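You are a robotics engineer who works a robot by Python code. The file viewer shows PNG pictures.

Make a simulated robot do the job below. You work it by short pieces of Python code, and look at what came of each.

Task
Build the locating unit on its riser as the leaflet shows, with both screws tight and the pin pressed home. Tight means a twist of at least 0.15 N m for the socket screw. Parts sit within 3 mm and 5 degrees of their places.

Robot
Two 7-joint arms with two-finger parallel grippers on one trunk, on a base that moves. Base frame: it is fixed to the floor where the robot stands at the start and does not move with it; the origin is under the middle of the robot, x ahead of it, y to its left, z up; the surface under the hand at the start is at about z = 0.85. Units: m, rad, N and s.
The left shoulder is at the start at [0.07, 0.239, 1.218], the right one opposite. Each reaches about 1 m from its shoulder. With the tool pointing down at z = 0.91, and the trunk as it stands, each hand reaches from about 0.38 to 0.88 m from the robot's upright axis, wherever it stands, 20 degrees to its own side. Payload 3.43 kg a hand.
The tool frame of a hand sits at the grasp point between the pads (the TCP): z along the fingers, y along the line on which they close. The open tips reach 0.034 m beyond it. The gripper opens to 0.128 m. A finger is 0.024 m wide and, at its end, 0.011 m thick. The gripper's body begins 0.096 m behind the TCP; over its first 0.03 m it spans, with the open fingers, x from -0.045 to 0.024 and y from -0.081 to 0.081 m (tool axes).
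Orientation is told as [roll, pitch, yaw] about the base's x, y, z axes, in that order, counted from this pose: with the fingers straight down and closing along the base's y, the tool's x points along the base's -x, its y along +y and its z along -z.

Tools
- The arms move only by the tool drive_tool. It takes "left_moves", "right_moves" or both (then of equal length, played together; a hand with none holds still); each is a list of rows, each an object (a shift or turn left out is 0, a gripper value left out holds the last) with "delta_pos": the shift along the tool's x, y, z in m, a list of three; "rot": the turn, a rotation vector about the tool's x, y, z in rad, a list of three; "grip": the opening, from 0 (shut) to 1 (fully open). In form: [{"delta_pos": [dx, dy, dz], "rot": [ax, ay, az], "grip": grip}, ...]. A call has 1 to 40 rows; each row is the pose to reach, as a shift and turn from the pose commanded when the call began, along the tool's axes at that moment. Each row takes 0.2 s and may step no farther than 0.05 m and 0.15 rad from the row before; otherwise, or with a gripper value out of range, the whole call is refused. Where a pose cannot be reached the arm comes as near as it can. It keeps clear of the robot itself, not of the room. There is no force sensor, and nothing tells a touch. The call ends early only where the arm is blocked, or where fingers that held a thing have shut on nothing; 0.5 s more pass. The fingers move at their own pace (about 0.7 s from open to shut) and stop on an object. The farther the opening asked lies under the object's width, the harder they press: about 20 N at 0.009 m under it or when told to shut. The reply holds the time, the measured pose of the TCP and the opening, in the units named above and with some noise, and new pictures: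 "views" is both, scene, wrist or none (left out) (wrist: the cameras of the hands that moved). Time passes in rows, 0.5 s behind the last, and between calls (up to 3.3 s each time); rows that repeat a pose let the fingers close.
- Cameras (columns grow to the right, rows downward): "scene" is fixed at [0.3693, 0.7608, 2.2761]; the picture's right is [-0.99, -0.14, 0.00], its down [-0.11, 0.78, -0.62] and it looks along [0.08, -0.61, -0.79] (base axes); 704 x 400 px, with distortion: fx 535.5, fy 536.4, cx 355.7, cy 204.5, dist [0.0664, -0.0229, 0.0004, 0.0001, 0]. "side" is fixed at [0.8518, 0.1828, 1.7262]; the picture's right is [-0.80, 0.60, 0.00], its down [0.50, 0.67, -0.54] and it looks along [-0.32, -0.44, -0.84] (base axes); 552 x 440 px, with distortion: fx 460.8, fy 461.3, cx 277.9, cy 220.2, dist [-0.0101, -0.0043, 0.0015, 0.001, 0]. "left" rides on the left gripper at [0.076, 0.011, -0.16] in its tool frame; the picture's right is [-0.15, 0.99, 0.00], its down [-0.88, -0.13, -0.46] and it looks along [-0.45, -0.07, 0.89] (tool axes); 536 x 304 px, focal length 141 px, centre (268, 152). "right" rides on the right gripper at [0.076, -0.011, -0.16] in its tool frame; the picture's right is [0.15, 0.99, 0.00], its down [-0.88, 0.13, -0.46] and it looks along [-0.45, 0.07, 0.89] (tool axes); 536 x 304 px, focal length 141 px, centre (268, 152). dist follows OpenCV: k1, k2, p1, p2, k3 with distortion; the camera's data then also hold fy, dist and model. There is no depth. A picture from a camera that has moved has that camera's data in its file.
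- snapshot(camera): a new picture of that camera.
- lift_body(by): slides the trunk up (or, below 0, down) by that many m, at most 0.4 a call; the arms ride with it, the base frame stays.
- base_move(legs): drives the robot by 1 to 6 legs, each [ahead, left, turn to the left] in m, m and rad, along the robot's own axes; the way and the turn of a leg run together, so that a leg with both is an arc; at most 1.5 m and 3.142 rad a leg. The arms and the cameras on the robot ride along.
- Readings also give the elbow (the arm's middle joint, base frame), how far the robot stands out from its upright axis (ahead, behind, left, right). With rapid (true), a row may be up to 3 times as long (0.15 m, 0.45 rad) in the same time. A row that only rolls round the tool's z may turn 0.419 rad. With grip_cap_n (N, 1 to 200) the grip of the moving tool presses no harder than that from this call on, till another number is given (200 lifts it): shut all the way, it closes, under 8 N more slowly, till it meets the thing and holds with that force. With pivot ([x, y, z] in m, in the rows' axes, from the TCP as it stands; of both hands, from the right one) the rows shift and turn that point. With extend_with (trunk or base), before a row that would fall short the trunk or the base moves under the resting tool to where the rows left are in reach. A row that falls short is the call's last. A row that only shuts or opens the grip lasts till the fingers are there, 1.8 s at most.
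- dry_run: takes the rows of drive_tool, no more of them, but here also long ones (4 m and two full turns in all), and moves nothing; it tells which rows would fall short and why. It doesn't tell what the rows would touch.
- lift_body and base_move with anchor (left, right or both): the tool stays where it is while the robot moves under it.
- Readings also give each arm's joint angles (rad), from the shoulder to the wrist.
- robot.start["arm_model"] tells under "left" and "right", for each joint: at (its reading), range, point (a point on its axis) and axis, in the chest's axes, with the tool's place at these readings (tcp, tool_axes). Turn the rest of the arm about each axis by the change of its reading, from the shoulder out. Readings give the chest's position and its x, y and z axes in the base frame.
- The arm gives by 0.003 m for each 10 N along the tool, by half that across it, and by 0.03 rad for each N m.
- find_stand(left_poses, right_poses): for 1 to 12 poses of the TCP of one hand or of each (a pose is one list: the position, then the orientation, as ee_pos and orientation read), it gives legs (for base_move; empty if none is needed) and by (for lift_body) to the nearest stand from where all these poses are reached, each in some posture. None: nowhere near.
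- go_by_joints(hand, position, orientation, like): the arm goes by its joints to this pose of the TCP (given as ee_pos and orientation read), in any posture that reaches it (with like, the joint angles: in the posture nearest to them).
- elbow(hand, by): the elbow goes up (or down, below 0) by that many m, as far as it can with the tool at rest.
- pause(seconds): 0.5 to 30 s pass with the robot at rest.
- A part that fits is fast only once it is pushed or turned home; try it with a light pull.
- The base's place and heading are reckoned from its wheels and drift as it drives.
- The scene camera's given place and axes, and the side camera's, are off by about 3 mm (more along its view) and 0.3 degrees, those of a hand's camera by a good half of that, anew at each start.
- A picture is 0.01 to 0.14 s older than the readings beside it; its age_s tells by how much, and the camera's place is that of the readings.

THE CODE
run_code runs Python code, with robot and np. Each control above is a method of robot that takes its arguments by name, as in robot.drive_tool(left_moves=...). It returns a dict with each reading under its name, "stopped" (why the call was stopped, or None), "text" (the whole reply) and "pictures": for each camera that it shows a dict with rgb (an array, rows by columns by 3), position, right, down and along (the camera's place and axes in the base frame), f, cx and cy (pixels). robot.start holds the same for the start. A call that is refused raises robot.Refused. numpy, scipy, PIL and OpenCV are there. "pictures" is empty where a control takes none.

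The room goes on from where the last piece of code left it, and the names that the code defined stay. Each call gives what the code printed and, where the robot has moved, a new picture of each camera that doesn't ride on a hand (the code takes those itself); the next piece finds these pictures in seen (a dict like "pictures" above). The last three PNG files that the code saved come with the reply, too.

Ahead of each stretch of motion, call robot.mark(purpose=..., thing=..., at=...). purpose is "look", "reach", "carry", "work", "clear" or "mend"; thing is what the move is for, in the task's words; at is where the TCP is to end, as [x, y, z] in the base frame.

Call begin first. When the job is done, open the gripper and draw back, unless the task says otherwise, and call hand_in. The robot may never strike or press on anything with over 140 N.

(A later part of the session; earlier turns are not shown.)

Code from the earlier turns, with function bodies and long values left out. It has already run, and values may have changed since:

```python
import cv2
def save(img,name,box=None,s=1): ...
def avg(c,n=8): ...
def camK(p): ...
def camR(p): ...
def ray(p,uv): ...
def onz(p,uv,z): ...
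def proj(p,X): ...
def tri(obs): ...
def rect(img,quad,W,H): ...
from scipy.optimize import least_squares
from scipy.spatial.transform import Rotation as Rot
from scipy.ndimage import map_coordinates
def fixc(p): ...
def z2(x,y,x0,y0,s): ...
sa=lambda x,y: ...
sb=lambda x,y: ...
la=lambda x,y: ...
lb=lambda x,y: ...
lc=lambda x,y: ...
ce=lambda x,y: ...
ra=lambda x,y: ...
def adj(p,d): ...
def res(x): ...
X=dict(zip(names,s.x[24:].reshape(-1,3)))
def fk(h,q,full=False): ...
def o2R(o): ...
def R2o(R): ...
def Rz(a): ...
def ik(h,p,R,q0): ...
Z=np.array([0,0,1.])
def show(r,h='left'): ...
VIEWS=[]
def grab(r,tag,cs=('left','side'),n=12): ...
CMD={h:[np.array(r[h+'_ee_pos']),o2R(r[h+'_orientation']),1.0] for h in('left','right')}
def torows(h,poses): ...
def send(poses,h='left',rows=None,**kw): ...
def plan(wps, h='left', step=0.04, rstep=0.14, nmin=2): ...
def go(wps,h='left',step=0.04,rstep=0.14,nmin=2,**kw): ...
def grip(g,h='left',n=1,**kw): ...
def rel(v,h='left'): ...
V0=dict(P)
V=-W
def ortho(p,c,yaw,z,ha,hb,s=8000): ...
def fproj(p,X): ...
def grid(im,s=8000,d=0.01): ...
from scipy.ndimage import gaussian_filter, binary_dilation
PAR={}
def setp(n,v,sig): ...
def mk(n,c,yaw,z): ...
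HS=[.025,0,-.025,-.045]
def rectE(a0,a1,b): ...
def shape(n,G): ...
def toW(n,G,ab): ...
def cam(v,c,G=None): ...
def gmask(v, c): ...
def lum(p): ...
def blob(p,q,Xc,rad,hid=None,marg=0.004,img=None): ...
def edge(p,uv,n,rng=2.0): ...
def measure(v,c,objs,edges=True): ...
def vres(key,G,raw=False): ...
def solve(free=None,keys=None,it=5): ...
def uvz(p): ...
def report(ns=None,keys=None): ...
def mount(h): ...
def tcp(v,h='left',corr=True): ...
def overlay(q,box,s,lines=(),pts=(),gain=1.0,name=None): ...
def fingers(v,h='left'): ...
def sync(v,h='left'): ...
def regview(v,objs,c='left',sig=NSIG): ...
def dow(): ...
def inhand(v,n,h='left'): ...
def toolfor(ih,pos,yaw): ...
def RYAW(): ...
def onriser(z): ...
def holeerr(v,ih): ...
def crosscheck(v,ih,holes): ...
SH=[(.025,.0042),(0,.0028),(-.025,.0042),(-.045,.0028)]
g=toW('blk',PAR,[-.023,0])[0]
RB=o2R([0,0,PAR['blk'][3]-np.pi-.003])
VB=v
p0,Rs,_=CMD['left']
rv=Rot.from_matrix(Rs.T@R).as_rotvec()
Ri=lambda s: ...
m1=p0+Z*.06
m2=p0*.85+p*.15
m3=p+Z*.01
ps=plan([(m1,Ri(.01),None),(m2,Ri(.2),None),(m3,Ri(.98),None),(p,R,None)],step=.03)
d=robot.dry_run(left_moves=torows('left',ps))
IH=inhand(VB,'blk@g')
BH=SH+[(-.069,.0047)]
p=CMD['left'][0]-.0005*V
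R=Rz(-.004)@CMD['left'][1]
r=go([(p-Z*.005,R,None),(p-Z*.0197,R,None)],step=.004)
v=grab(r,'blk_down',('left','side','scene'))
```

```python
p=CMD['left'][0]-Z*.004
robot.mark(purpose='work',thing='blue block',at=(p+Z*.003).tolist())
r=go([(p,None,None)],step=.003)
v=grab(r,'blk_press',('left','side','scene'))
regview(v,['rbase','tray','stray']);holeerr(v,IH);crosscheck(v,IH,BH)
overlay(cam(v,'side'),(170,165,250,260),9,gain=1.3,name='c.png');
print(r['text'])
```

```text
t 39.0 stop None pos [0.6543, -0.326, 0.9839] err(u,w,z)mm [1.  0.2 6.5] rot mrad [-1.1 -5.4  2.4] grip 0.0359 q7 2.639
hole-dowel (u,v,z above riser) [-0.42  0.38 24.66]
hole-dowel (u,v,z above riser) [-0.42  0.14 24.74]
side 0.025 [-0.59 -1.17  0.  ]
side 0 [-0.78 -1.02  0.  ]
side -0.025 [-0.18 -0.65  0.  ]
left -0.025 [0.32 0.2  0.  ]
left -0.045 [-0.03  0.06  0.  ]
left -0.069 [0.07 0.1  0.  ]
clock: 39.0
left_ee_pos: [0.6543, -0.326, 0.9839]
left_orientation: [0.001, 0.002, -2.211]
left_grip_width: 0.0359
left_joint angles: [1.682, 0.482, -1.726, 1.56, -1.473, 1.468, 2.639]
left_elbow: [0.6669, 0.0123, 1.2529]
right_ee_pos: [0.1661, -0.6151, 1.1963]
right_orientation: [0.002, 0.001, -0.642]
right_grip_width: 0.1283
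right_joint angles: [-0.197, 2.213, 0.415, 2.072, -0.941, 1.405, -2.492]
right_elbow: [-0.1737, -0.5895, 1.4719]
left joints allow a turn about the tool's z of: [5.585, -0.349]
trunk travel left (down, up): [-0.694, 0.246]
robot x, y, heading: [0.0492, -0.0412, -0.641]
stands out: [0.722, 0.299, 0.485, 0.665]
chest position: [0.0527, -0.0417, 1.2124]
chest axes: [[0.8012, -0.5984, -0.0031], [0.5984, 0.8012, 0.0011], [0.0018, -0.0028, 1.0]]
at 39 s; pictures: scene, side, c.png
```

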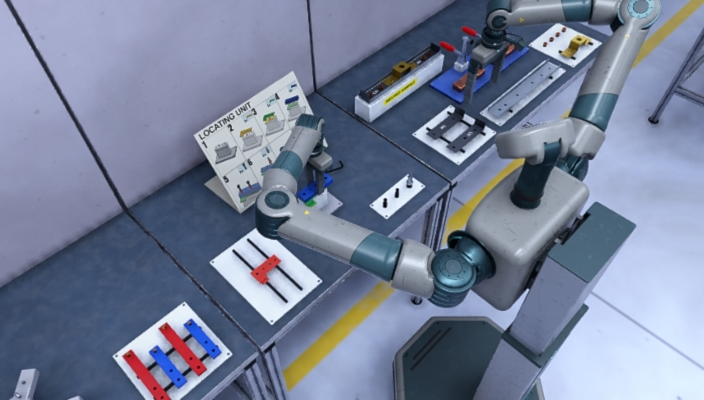

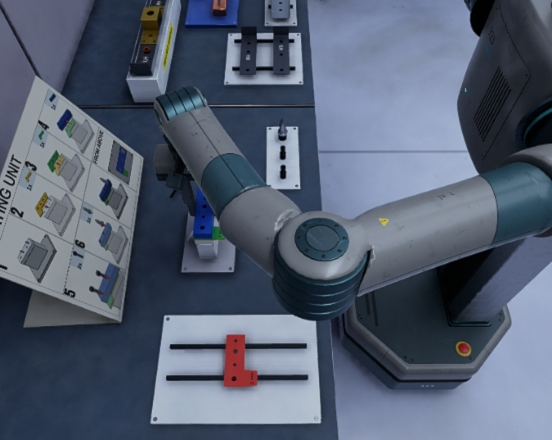

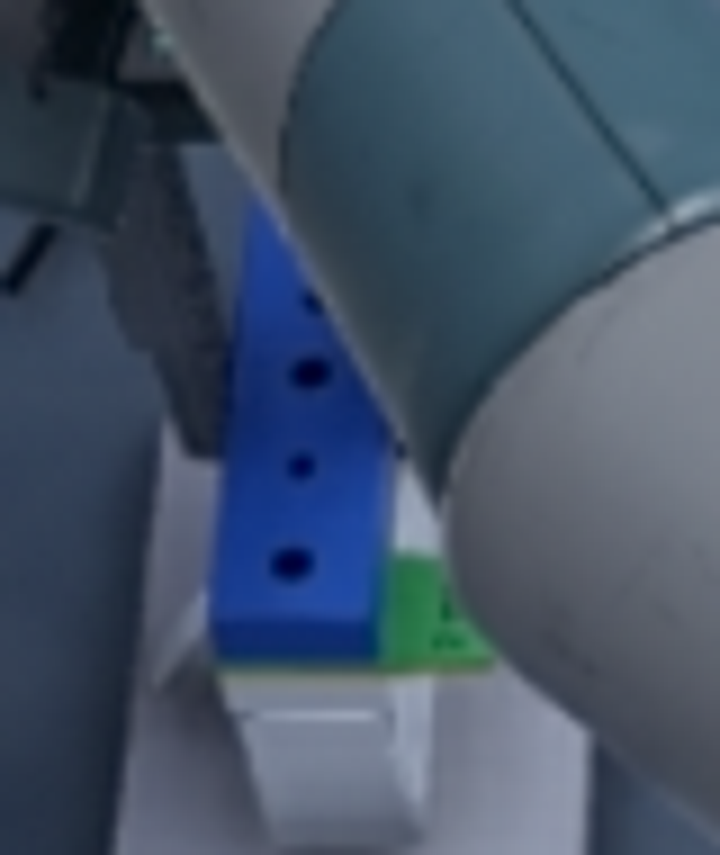

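```python
def boxl(n,a0,a1,b,dzs):
    c=toW(n,PAR,np.array([[a0,-b],[a1,-b],[a1,b],[a0,b],[a0,-b]]));return [c+Z*dz for dz in dzs]
a0,a1,b=PAR['blk_d'][:3]
overlay(cam(VIEWS[1],'left'),(25,0,105,50),14,boxl('blk',a0,a1,b,[0,-.020]),gain=1.8,name='a.png')
overlay(cam(V0,'side'),(143,255,178,290),26,boxl('blk',a0,a1,b,[0,-.020]),gain=1.8,name='b.png')
overlay(cam(v,'side'),(188,220,228,255),26,[L[1:3] for L in boxl('riser',a0,a1,b,[0,.003,.005,.025])],gain=1.5,name='c.png');
report(['tray','stray','rbase','riser','blk'],[])
```

```text
tray [ 408.07 -650.99  851.26] yaw -0.23 [] +- [0.39 0.39 0.48 1.17]
stray [-101.62 -558.85  852.4 ] yaw -0.29 [] +- [0.43 0.45 0.58 1.59]
rbase [ 137.52 -719.82  859.28] yaw -0.22 [] +- [0.33 0.33 0.47 1.38]
riser [ 148.44 -720.11  937.81] yaw -0.33 [] +- [0.33 0.34 0.49 2.57]
blk [ 152.24 -826.87  867.35] yaw 183.26 [] +- [0.35 0.36 0.47 1.56]
at 39 s; pictures: a.png, b.png, c.png
```

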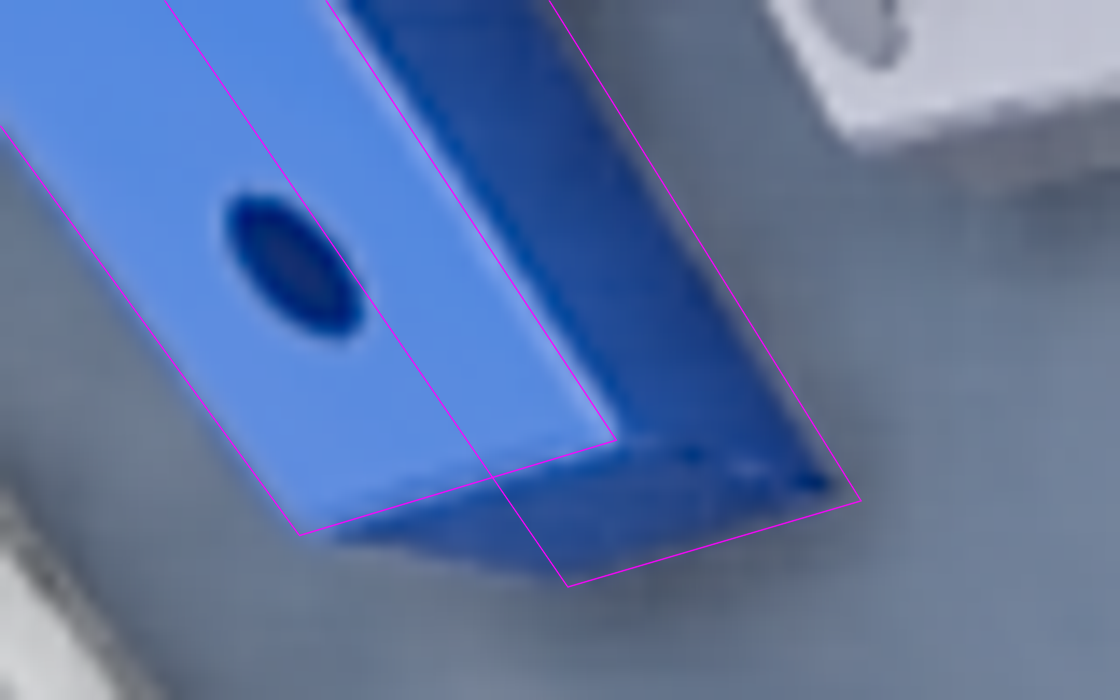

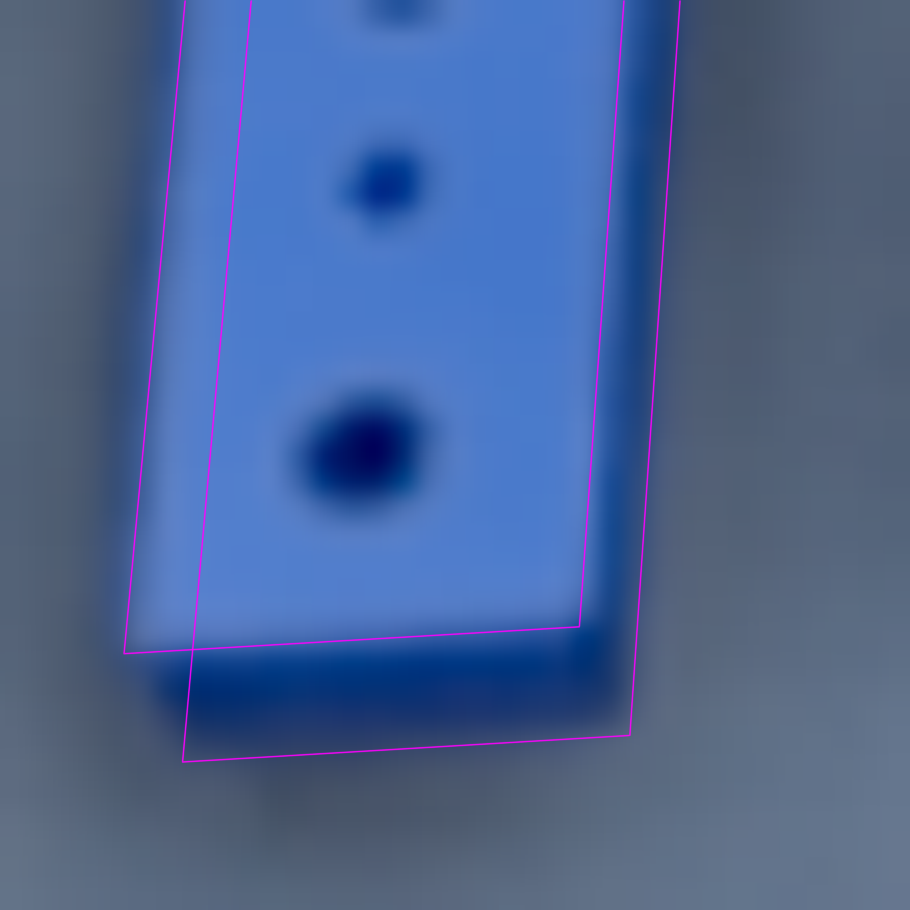

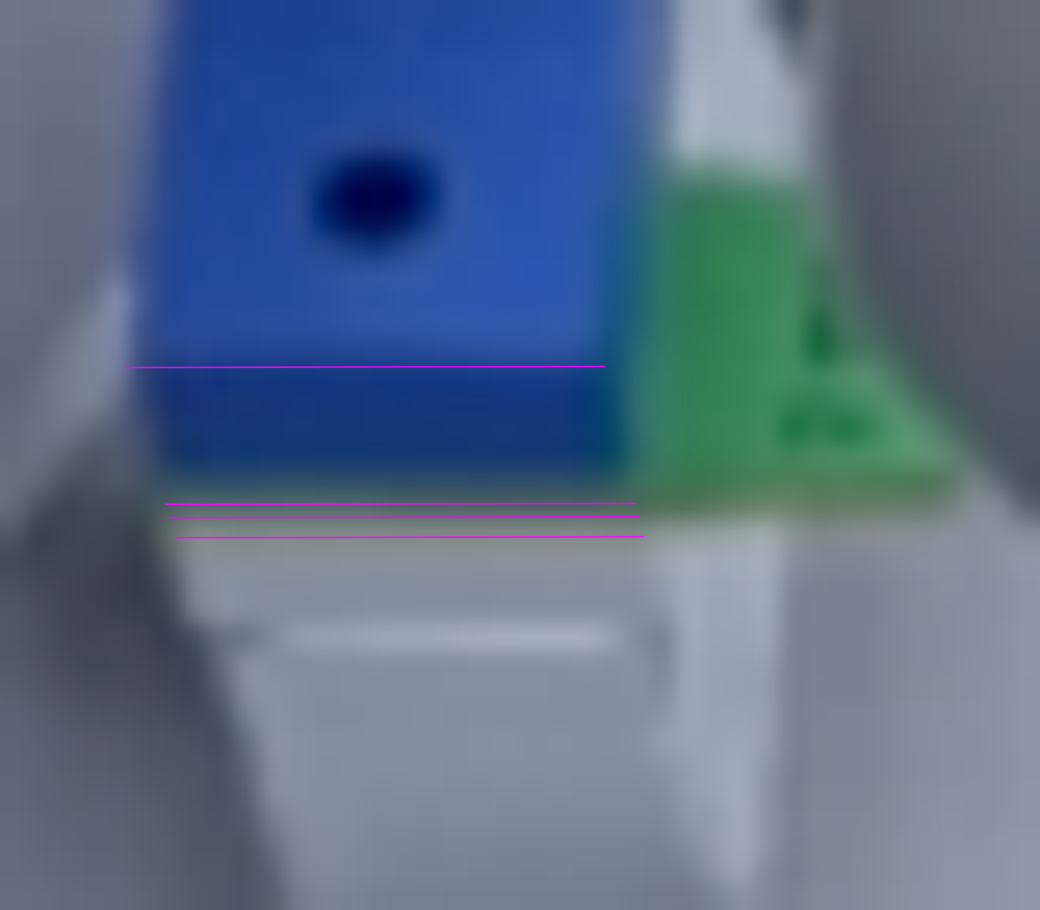

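```python
VT={x['tag']:x for x in VIEWS}
for a in (.025,-.025):
    obs=[]
    for tg in ['grn_rel','above_blk','grip_blk']:
        vv=VT[tg]
        if 'n_'+tg+'left' not in PAR: regview(vv,['rbase','blk','stray'])
        q=cam(vv,'left');o=blob(vv['left'],q,toW('riser',PAR,[a,0])[0]+Z*.005,.0042)
        if o: obs.append((q,o[0]))
    Xh,e=tri(obs);print(len(obs),uvz(Xh-toW('riser',PAR,[a,0])[0]),e)
a0,a1,b=PAR['riser_d']
overlay(cam(VB,'left'),(350,40,420,180),9,[L[0:2] for L in boxl('riser',a0,a1,.018,[0,.005])],gain=1.5,name='a.png');
overlay(cam(v,'left'),(225,75,295,135),16,[],gain=1.5,name='b.png');
```

```text
3 [-0.3  -0.1   5.14] [array([ 0.  , -0.02]), array([-0.11,  0.13]), array([ 0.14, -0.11])]
3 [-0.18  0.32  4.84] [array([-0.03, -0.11]), array([0.01, 0.23]), array([-0.  , -0.01])]
at 39 s; pictures: a.png, b.png
```

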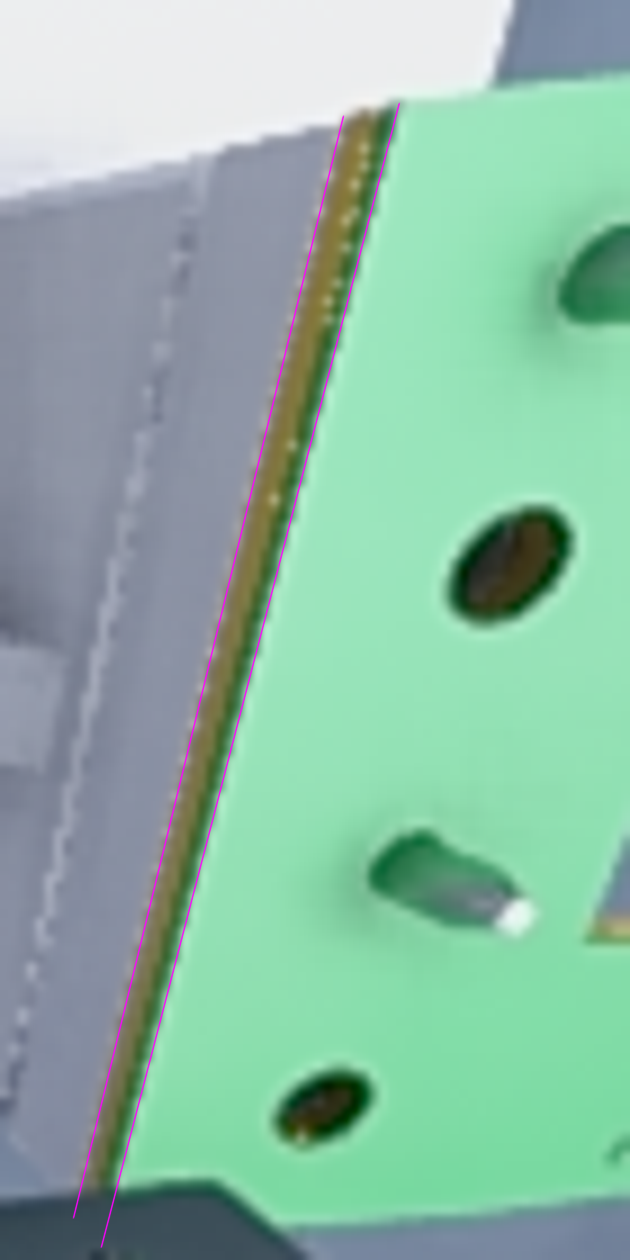

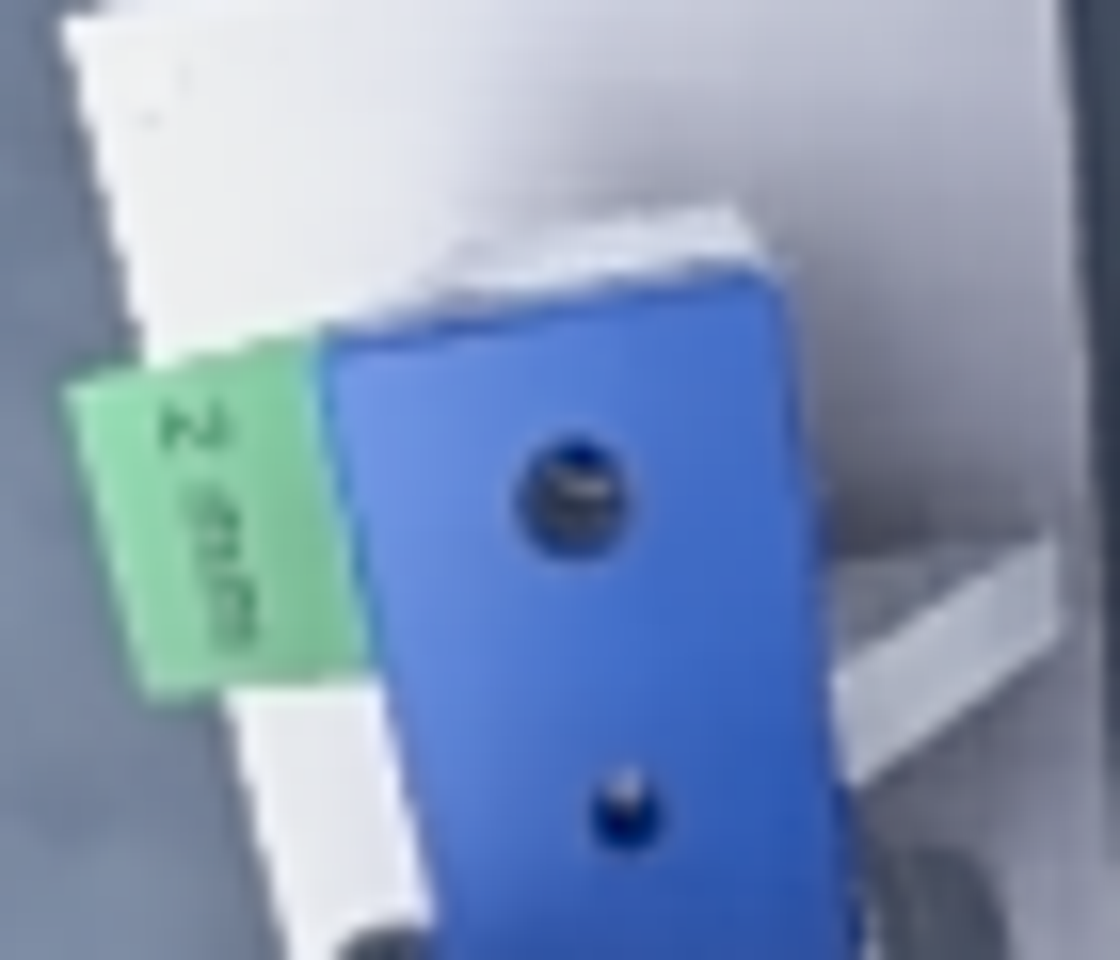

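```python
p=CMD['left'][0]-Z*.005
r=go([(p,None,None)],step=.002)
v=grab(r,'blk_press2',('left','side','scene'))
regview(v,['rbase','tray','stray']);holeerr(v,IH);crosscheck(v,IH,BH)
a0,a1,b=PAR['blk_d'][:3]
overlay(cam(v,'side'),(188,220,228,255),26,[L[1:3] for L in boxl('riser',a0,a1,b,[0,.003,.005,.025])],gain=1.5,name='c.png');
```

```text
t 40.1 stop None pos [0.6543, -0.3261, 0.9836] err(u,w,z)mm [ 0.9  0.3 11.2] rot mrad [-1.1 -5.4  3.4] grip 0.0359 q7 2.635
hole-dowel (u,v,z above riser) [-0.51  0.36 24.35]
hole-dowel (u,v,z above riser) [-0.51  0.07 24.45]
side 0.025 [-0.67 -1.35  0.  ]
side 0 [-0.86 -1.07  0.  ]
side -0.025 [-0.29 -0.64  0.  ]
left -0.025 [0.19 0.29 0.  ]
left -0.045 [-0.14  0.03  0.  ]
left -0.069 [-0.21  0.21  0.  ]
at 40 s; pictures: scene, side, c.png
```

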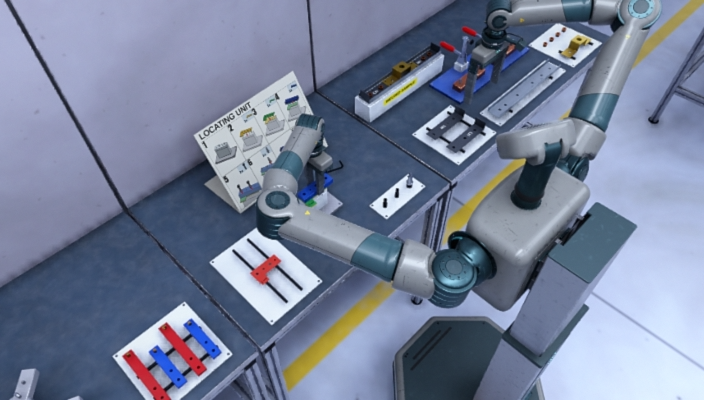

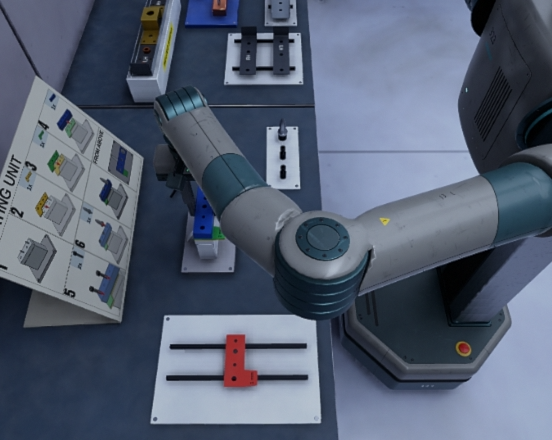

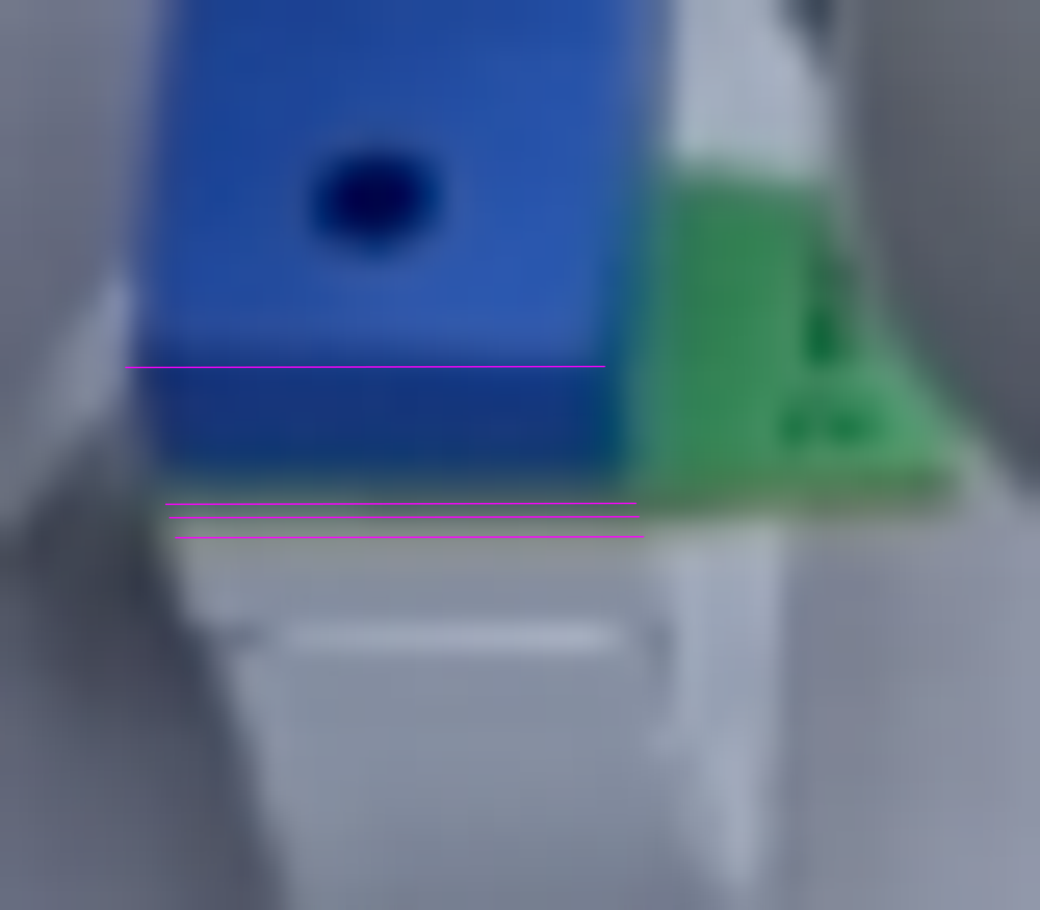

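```python
p=CMD['left'][0]+Z*.0105;R=CMD['left'][1];g0=CMD['left'][2]
robot.mark(purpose='clear',thing='blue block',at=(p+Z*.035).tolist())
r=send([(p-Z*.004,R,g0),(p,R,g0),(p,R,.05/.128),(p+Z*.012,R,.05/.128),(p+Z*.035,R,.05/.128)])
v=grab(r,'blk_rel',('left','side','scene','right'))
setp('blk@r',[*onriser(.962),RYAW()],[.003,.003,.003,.03])
regview(v,['rbase','tray','stray','blk@r']);measure(v,'side',['blk@r:b']);measure(v,'scene',['blk@r:b']);solve(it=3)
report(['riser','blk@r'],[('blk_rel',c) for c in('left','side','scene')])
overlay(cam(v,'side'),(188,220,228,255),26,[L[1:3] for L in boxl('riser',a0,a1,b,[0,.003,.005,.025])],gain=1.5,name='c.png');
overlay(cam(v,'left'),(215,70,315,180),10,[],gain=1.3,name='a.png');
```

```text
t 41.9 stop None pos [0.6543, -0.3262, 1.019] err(u,w,z)mm [0.9 0.3 1.1] rot mrad [ 0.7 -3.  -2.6] grip 0.05 q7 2.627
riser [ 148.57 -720.13  937.69] yaw -0.31 [] +- [0.21 0.23 0.48 2.54]
blk@r [ 148.52 -720.62  963.49] yaw -0.25 [] +- [0.22 0.26 0.53 2.24]
('blk_rel', 'left') [('rbaseE', 38, 0.12), ('rbaseB', 1, 0.12), ('trayE', 16, 0.19), ('strayE', 2, 0.16), ('blk@rE', 38, 0.47), ('blk@rB', 5, 0.06)]
('blk_rel', 'side') [('blk@rB', 4, 0.07)]
('blk_rel', 'scene') [('blk@rB', 2, 0.07)]
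at 42 s; pictures: scene, side, c.png, a.png
```

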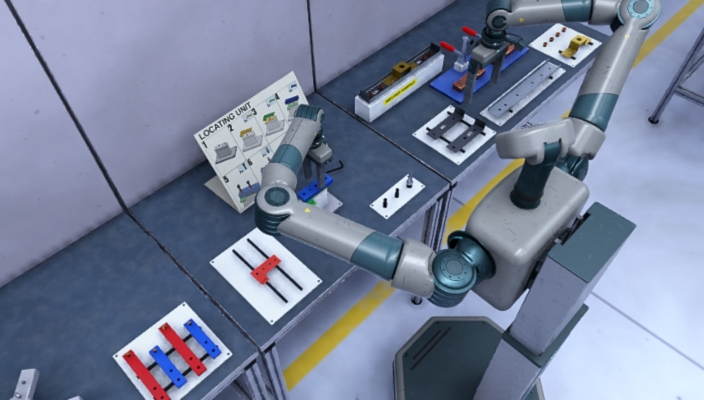

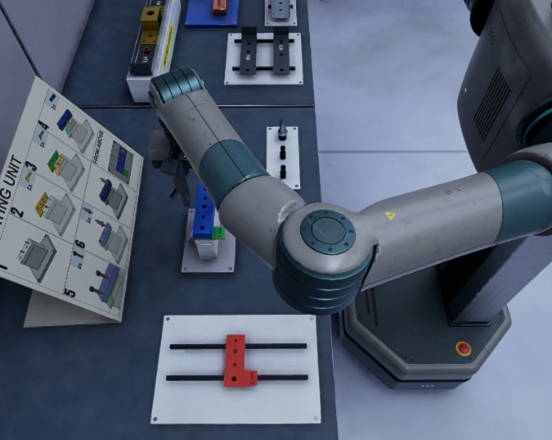

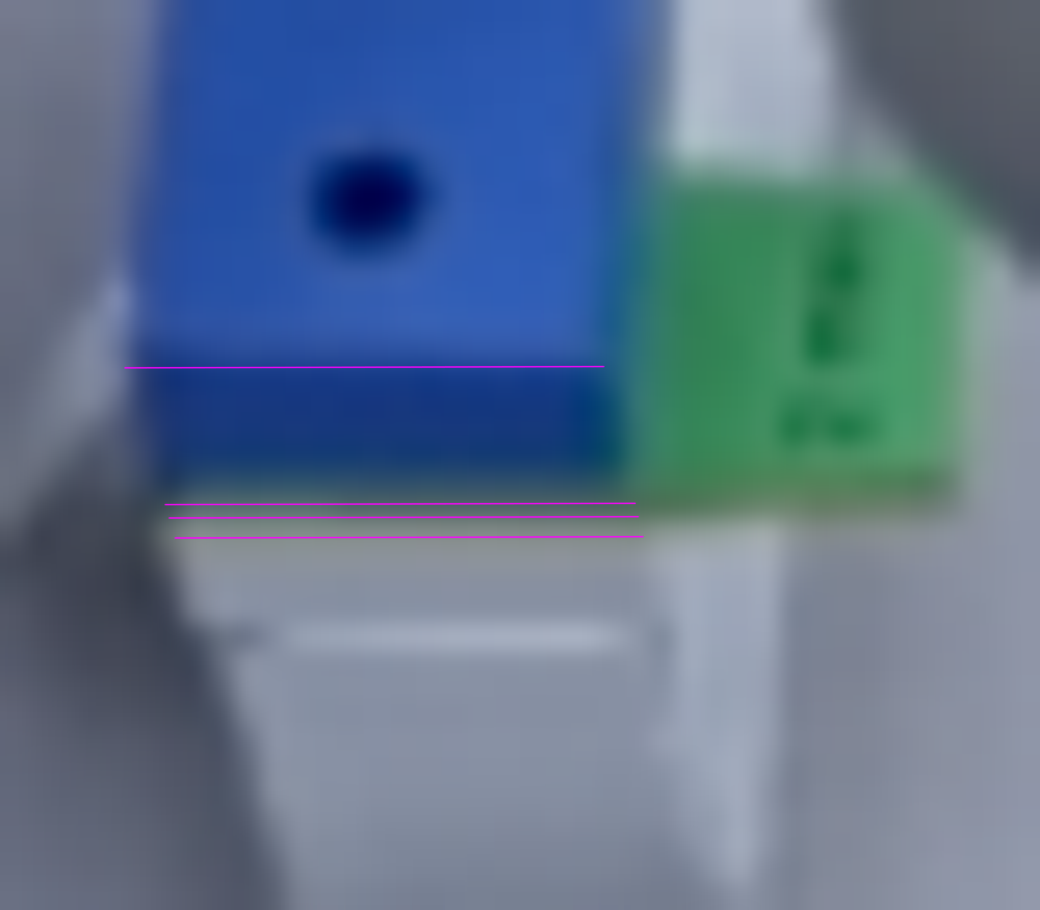

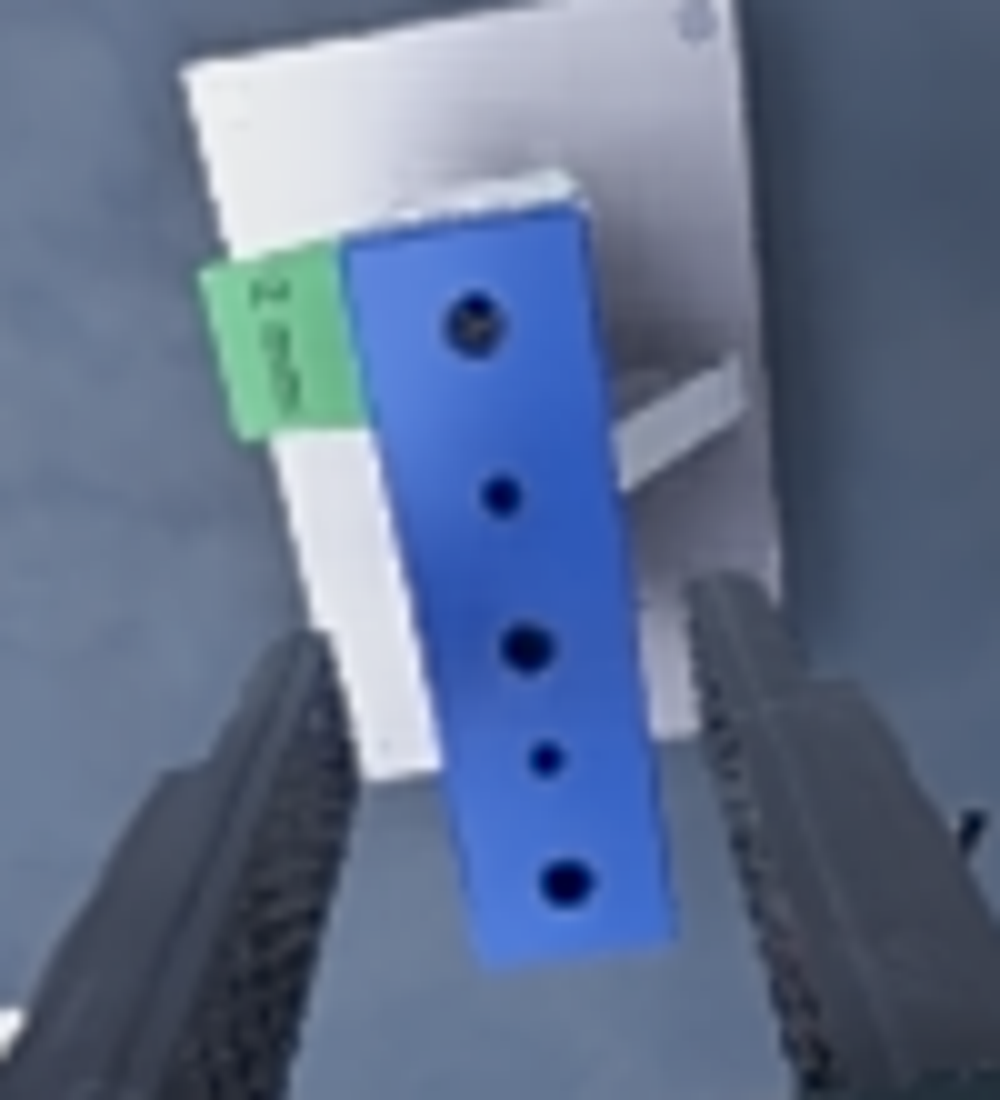

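```python
def vprof(q,base,zs):
    uv=fproj(q,np.array([b_+Z*z for z in zs for b_ in base]))
    return np.stack([map_coordinates(q['f32'][...,k],[uv[:,1],uv[:,0]],order=3) for k in range(3)],1).reshape(len(zs),len(base),3).mean(1)
zs=np.arange(-.012,.052,.001)
base=toW('riser',PAR,np.array([[.039,b_] for b_ in np.linspace(-.01,.01,11)]))
prs=[vprof(cam(vv,'side'),base,zs) for vv in (V0,VT['grn_rel'],VT['blk_hover'],v)]
for i,z in enumerate(zs): print(int(round(z*1000)),*[np.round(p_[i]).astype(int) for p_ in prs])
save(VT['above_blk']['left']['rgb'],'a.png',(40,0,230,180),6)
save(VB['left']['rgb'],'b.png',None,2.5)
```

```text
-12 [126 138 160] [108 118 140] [107 118 140] [108 118 140]
-11 [117 129 151] [102 111 133] [101 111 132] [100 111 133]
-10 [113 124 146] [ 98 108 130] [ 97 107 128] [ 97 107 129]
-9 [111 123 145] [ 98 107 128] [ 97 106 127] [ 96 106 127]
-8 [111 123 144] [ 99 108 128] [ 98 107 127] [ 98 107 127]
-7 [111 123 144] [101 110 128] [100 109 127] [100 109 127]
-6 [110 122 142] [103 111 128] [102 110 127] [102 110 127]
-5 [110 121 141] [104 112 126] [103 111 125] [103 111 125]
-4 [113 124 143] [105 113 124] [104 112 123] [104 111 123]
-3 [120 131 149] [105 114 120] [105 112 119] [104 111 120]
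-2 [134 145 162] [104 114 116] [105 112 115] [103 111 116]
-1 [151 162 178] [102 113 109] [103 111 109] [101 109 112]
0 [168 179 193] [ 96 110 101] [ 99 108 101] [ 97 106 106]
1 [181 192 205] [ 87 104  89] [ 92 102  91] [ 90 101  98]
2 [188 199 211] [74 96 75] [81 93 79] [80 92 89]
3 [191 202 213] [60 88 62] [68 83 65] [68 83 81]
4 [191 202 213] [48 82 51] [55 72 51] [56 73 73]
5 [190 202 212] [40 81 45] [42 62 39] [45 65 68]
6 [190 201 211] [38 86 46] [30 54 29] [36 58 67]
7 [189 201 210] [39 95 51] [21 47 22] [29 52 67]
8 [189 201 210] [ 41 103  57] [14 42 17] [23 47 69]
9 [189 200 210] [ 42 110  62] [ 9 39 14] [18 42 71]
10 [189 200 210] [ 41 113  63] [ 6 38 13] [13 37 73]
11 [189 201 210] [ 38 114  63] [ 6 38 14] [10 33 75]
12 [189 201 210] [ 35 113  62] [ 6 38 16] [ 7 30 77]
13 [189 200 210] [ 33 113  61] [ 6 39 18] [ 6 28 79]
14 [189 200 209] [ 32 113  61] [ 6 39 19] [ 6 27 82]
15 [187 198 207] [ 31 113  61] [ 7 39 21] [ 6 27 84]
16 [183 194 203] [ 32 113  62] [ 7 38 23] [ 7 27 86]
17 [176 187 197] [ 33 113  62] [ 6 37 24] [ 7 27 88]
18 [168 178 188] [ 34 113  63] [ 5 35 26] [ 7 26 89]
19 [159 169 179] [ 35 112  63] [ 4 33 29] [ 7 26 90]
20 [151 161 171] [ 35 110  63] [ 4 31 32] [ 7 26 90]
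21 [144 155 165] [ 34 107  61] [ 3 29 37] [ 6 26 92]
22 [140 151 161] [ 33 103  59] [ 3 28 42] [ 6 26 94]
23 [139 149 160] [31 99 57] [ 4 27 48] [ 6 28 97]
24 [140 150 160] [30 95 55] [ 5 27 55] [  8  30 101]
25 [143 153 164] [30 92 54] [ 6 27 62] [ 10  34 108]
26 [147 158 169] [30 90 53] [ 7 28 68] [ 14  38 115]
27 [154 164 175] [29 88 52] [ 8 29 74] [ 17  43 122]
28 [161 172 183] [29 87 50] [ 9 29 79] [ 20  47 129]
29 [169 180 191] [28 85 49] [ 9 28 82] [ 22  50 134]
30 [176 187 198] [26 84 48] [ 9 28 85] [ 23  53 139]
31 [182 193 204] [25 84 47] [ 8 27 86] [ 23  54 142]
32 [186 197 208] [25 84 47] [ 8 27 88] [ 23  55 144]
33 [187 199 209] [25 86 47] [ 8 27 89] [ 22  55 145]
34 [188 199 210] [25 89 49] [ 8 27 90] [ 22  54 145]
35 [187 199 210] [27 92 51] [ 7 26 90] [ 21  54 145]
36 [187 198 209] [29 96 54] [ 6 26 91] [ 21  54 145]
37 [186 198 209] [31 99 56] [ 6 26 92] [ 21  53 144]
38 [185 197 208] [ 32 102  58] [ 6 27 95] [ 21  53 142]
39 [184 196 207] [ 33 104  60] [ 7 29 98] [ 20  52 140]
40 [183 195 206] [ 33 104  60] [  9  32 104] [ 19  50 136]
41 [182 193 205] [ 32 104  59] [ 12  36 110] [ 18  47 131]
42 [180 192 204] [ 31 104  59] [ 15  40 116] [ 16  45 126]
43 [179 191 204] [ 31 103  58] [ 17  43 121] [ 14  42 121]
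44 [178 190 203] [ 31 103  58] [ 18  45 125] [ 13  38 115]
45 [177 189 202] [ 31 103  59] [ 18  46 128] [ 12  36 111]
46 [176 188 201] [ 31 103  59] [ 18  46 130] [ 11  33 107]
47 [175 187 200] [ 31 102  59] [ 18  47 131] [ 11  32 104]
48 [174 185 199] [ 31 102  59] [ 17  46 132] [ 10  31 102]
49 [172 184 197] [ 31 101  59] [ 16  46 132] [ 10  30 101]
50 [170 182 196] [ 31 101  59] [ 16  46 132] [ 10  30 102]
51 [168 180 194] [ 32 101  59] [ 16  46 132] [ 10  31 104]
at 42 s; pictures: a.png, b.png
```

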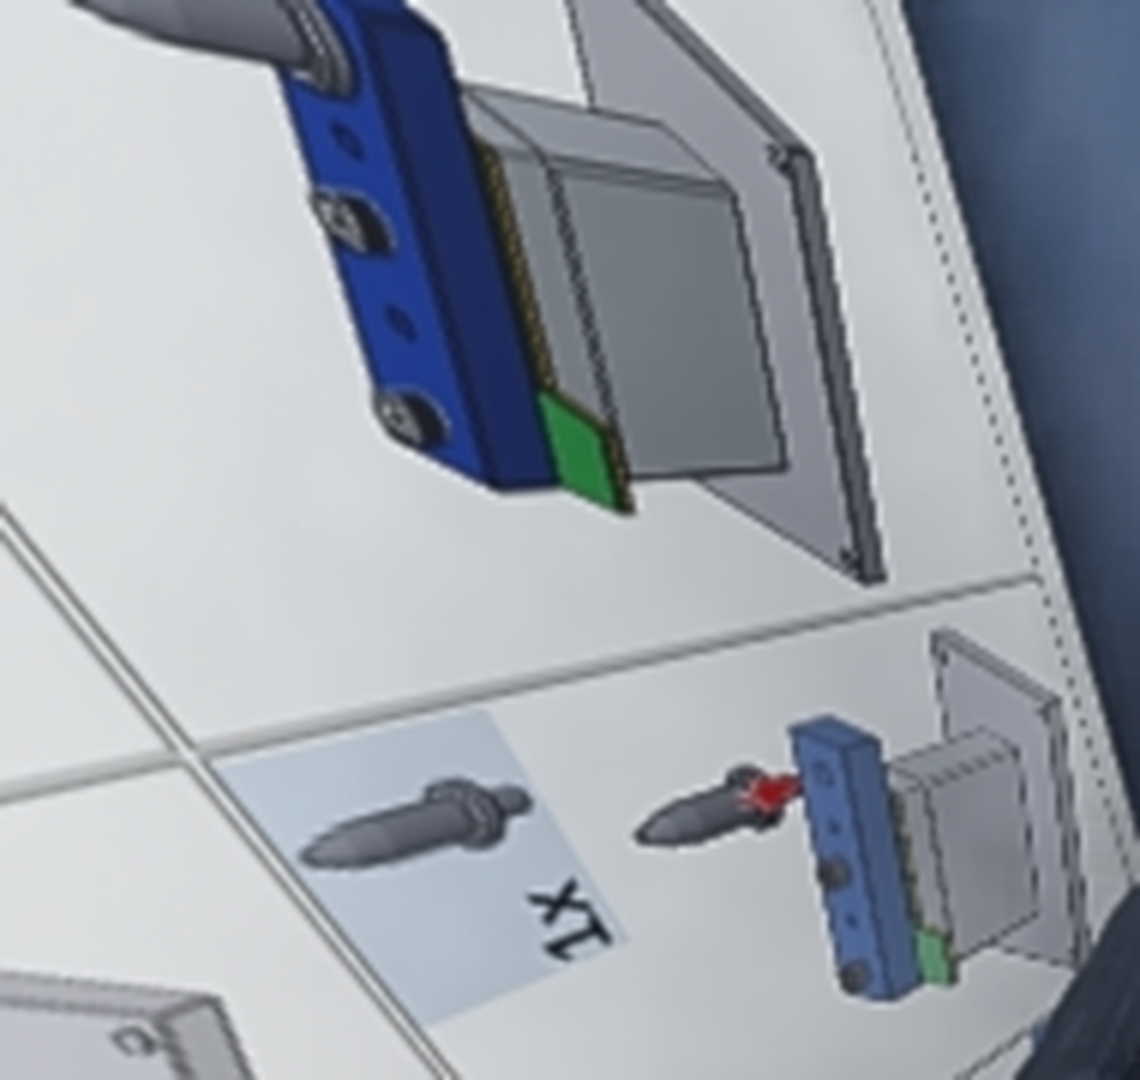

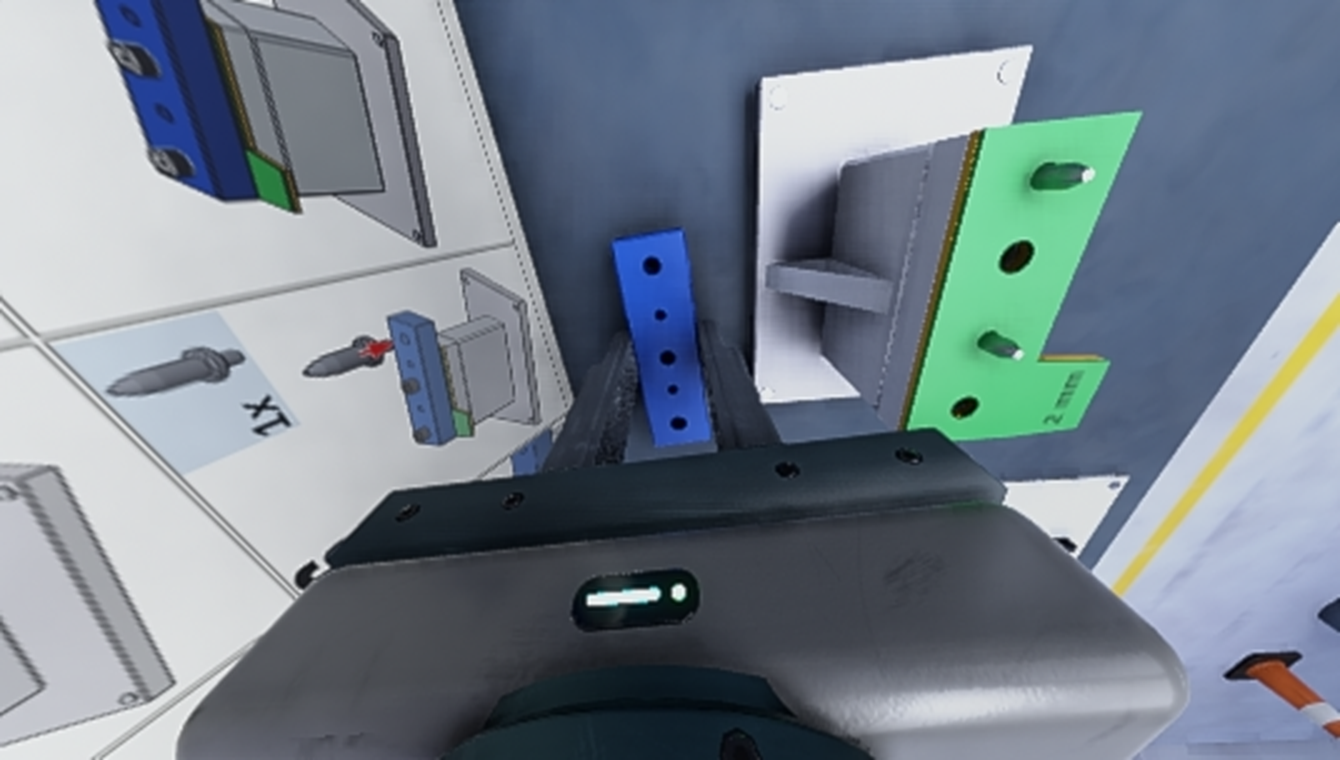

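```python
ang=np.linspace(0,2*np.pi,24,endpoint=False);CIRC=np.c_[np.cos(ang),np.sin(ang),0*ang]
def sdf_hull(uv,px):
    h=cv2.convexHull(uv.astype(np.float32),returnPoints=False)[:,0];A=uv[h];B=np.roll(A,-1,0);T=B-A;N=np.c_[T[:,1],-T[:,0]];N/=np.linalg.norm(N,axis=1)[:,None]+1e-12
    if ((uv.mean(0)-A)*N).sum(1).mean()>0:N=-N
    return (px@N.T-(A*N).sum(1)).max(1)
def cover(q,hulls,box,blur,ss=3):
    xs=(np.arange(box[0]*ss,box[2]*ss)+.5)/ss-.5;ys=(np.arange(box[1]*ss,box[3]*ss)+.5)/ss-.5
    XX,YY=np.meshgrid(xs,ys);px=np.c_[XX.ravel(),YY.ravel()]
    d=np.min([sdf_hull(fproj(q,H),px) for H in hulls],0).reshape(XX.shape)
    c=gaussian_filter(np.clip(.5-d*ss,0,1),blur*ss)
    return c.reshape(len(ys)//ss,ss,len(xs)//ss,ss).mean((1,3))
BLUR={'left':.35,'right':.9,'side':.5,'scene':.4}
def cyl(c,r0,z0,r1,z1): return np.r_[CIRC*r0+[c[0],c[1],z0],CIRC*r1+[c[0],c[1],z1]]
def silfit(model,x0,views,sig,pad=3):
    D=[]
    for vv,c in views:
        q=cam(vv,c);uv=fproj(q,np.vstack(model(x0)));box=[int(uv[:,0].min())-pad,int(uv[:,1].min())-pad,int(uv[:,0].max())+pad+2,int(uv[:,1].max())+pad+2]
        H,Wd=q['rgb'].shape[:2];box=[max(box[0],0),max(box[1],0),min(box[2],Wd),min(box[3],H)]
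        m=binary_dilation(cover(q,model(x0),box,.3)>.3,iterations=pad)&~gmask(vv,c)[box[1]:box[3],box[0]:box[2]]
        D.append((q,box,BLUR[c],lum(q)[box[1]:box[3],box[0]:box[2]][m],m))
    def f(x):
        out=[]
        for q,box,bl,I,m in D:
            cv=cover(q,model(x),box,bl)[m];A=np.c_[cv,1-cv];k=np.linalg.lstsq(A,I,rcond=None)[0]
            out.append((A@k-I)/(np.percentile(I,90)-np.percentile(I,3))/.1)
        return np.r_[np.concatenate(out),(x-x0)/sig]
    s=least_squares(lambda d:f(x0+(d-10)*1e-3),np.zeros(len(x0))+10,diff_step=2e-3,loss='soft_l1',max_nfev=30)
    return x0+(s.x-10)*1e-3,np.sqrt(np.mean(s.fun**2))
def scm(x): return [cyl(x,x[2],.852,x[2],x[3]),cyl(x,x[7],x[3],x[7],x[5]),cyl(x,x[4],x[5],x[4],x[6])]
SC={}
for n in('s1','s2'):
    c=Rz(PAR['odo'][2])@X[n]+[*PAR['odo'][:2],0]
    x,e=silfit(scm,np.array([c[0],c[1],.007,.875,.0055,.883,.889,.003]),[(V0,'side'),(V0,'left'),(V0,'right'),(VIEWS[0],'left'),(VIEWS[1],'scene')],.003,2)
    SC[n]=x;print(uvz([x[0],x[1],0]),x[2:]*1e3,e)
overlay(cam(VIEWS[0],'left'),(180,55,265,110),14,gain=1.6,name='a.png')
overlay(cam(V0,'left'),(35,25,140,85),12,gain=1.6,name='b.png')
save(VT['blk_press']['left']['rgb'],'c.png',(356,0,536,70),7)
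```

```text
[ -36.7  -559.54    0.  ] [  6.9215 870.9911   5.5679 882.5757 889.8668   3.    ] 0.5559455513450838
[ -96.5  -559.28    0.  ] [  6.9502 870.8003   5.6039 883.4659 890.2017   4.0506] 0.5620025115084103
at 42 s; pictures: a.png, b.png, c.png
```

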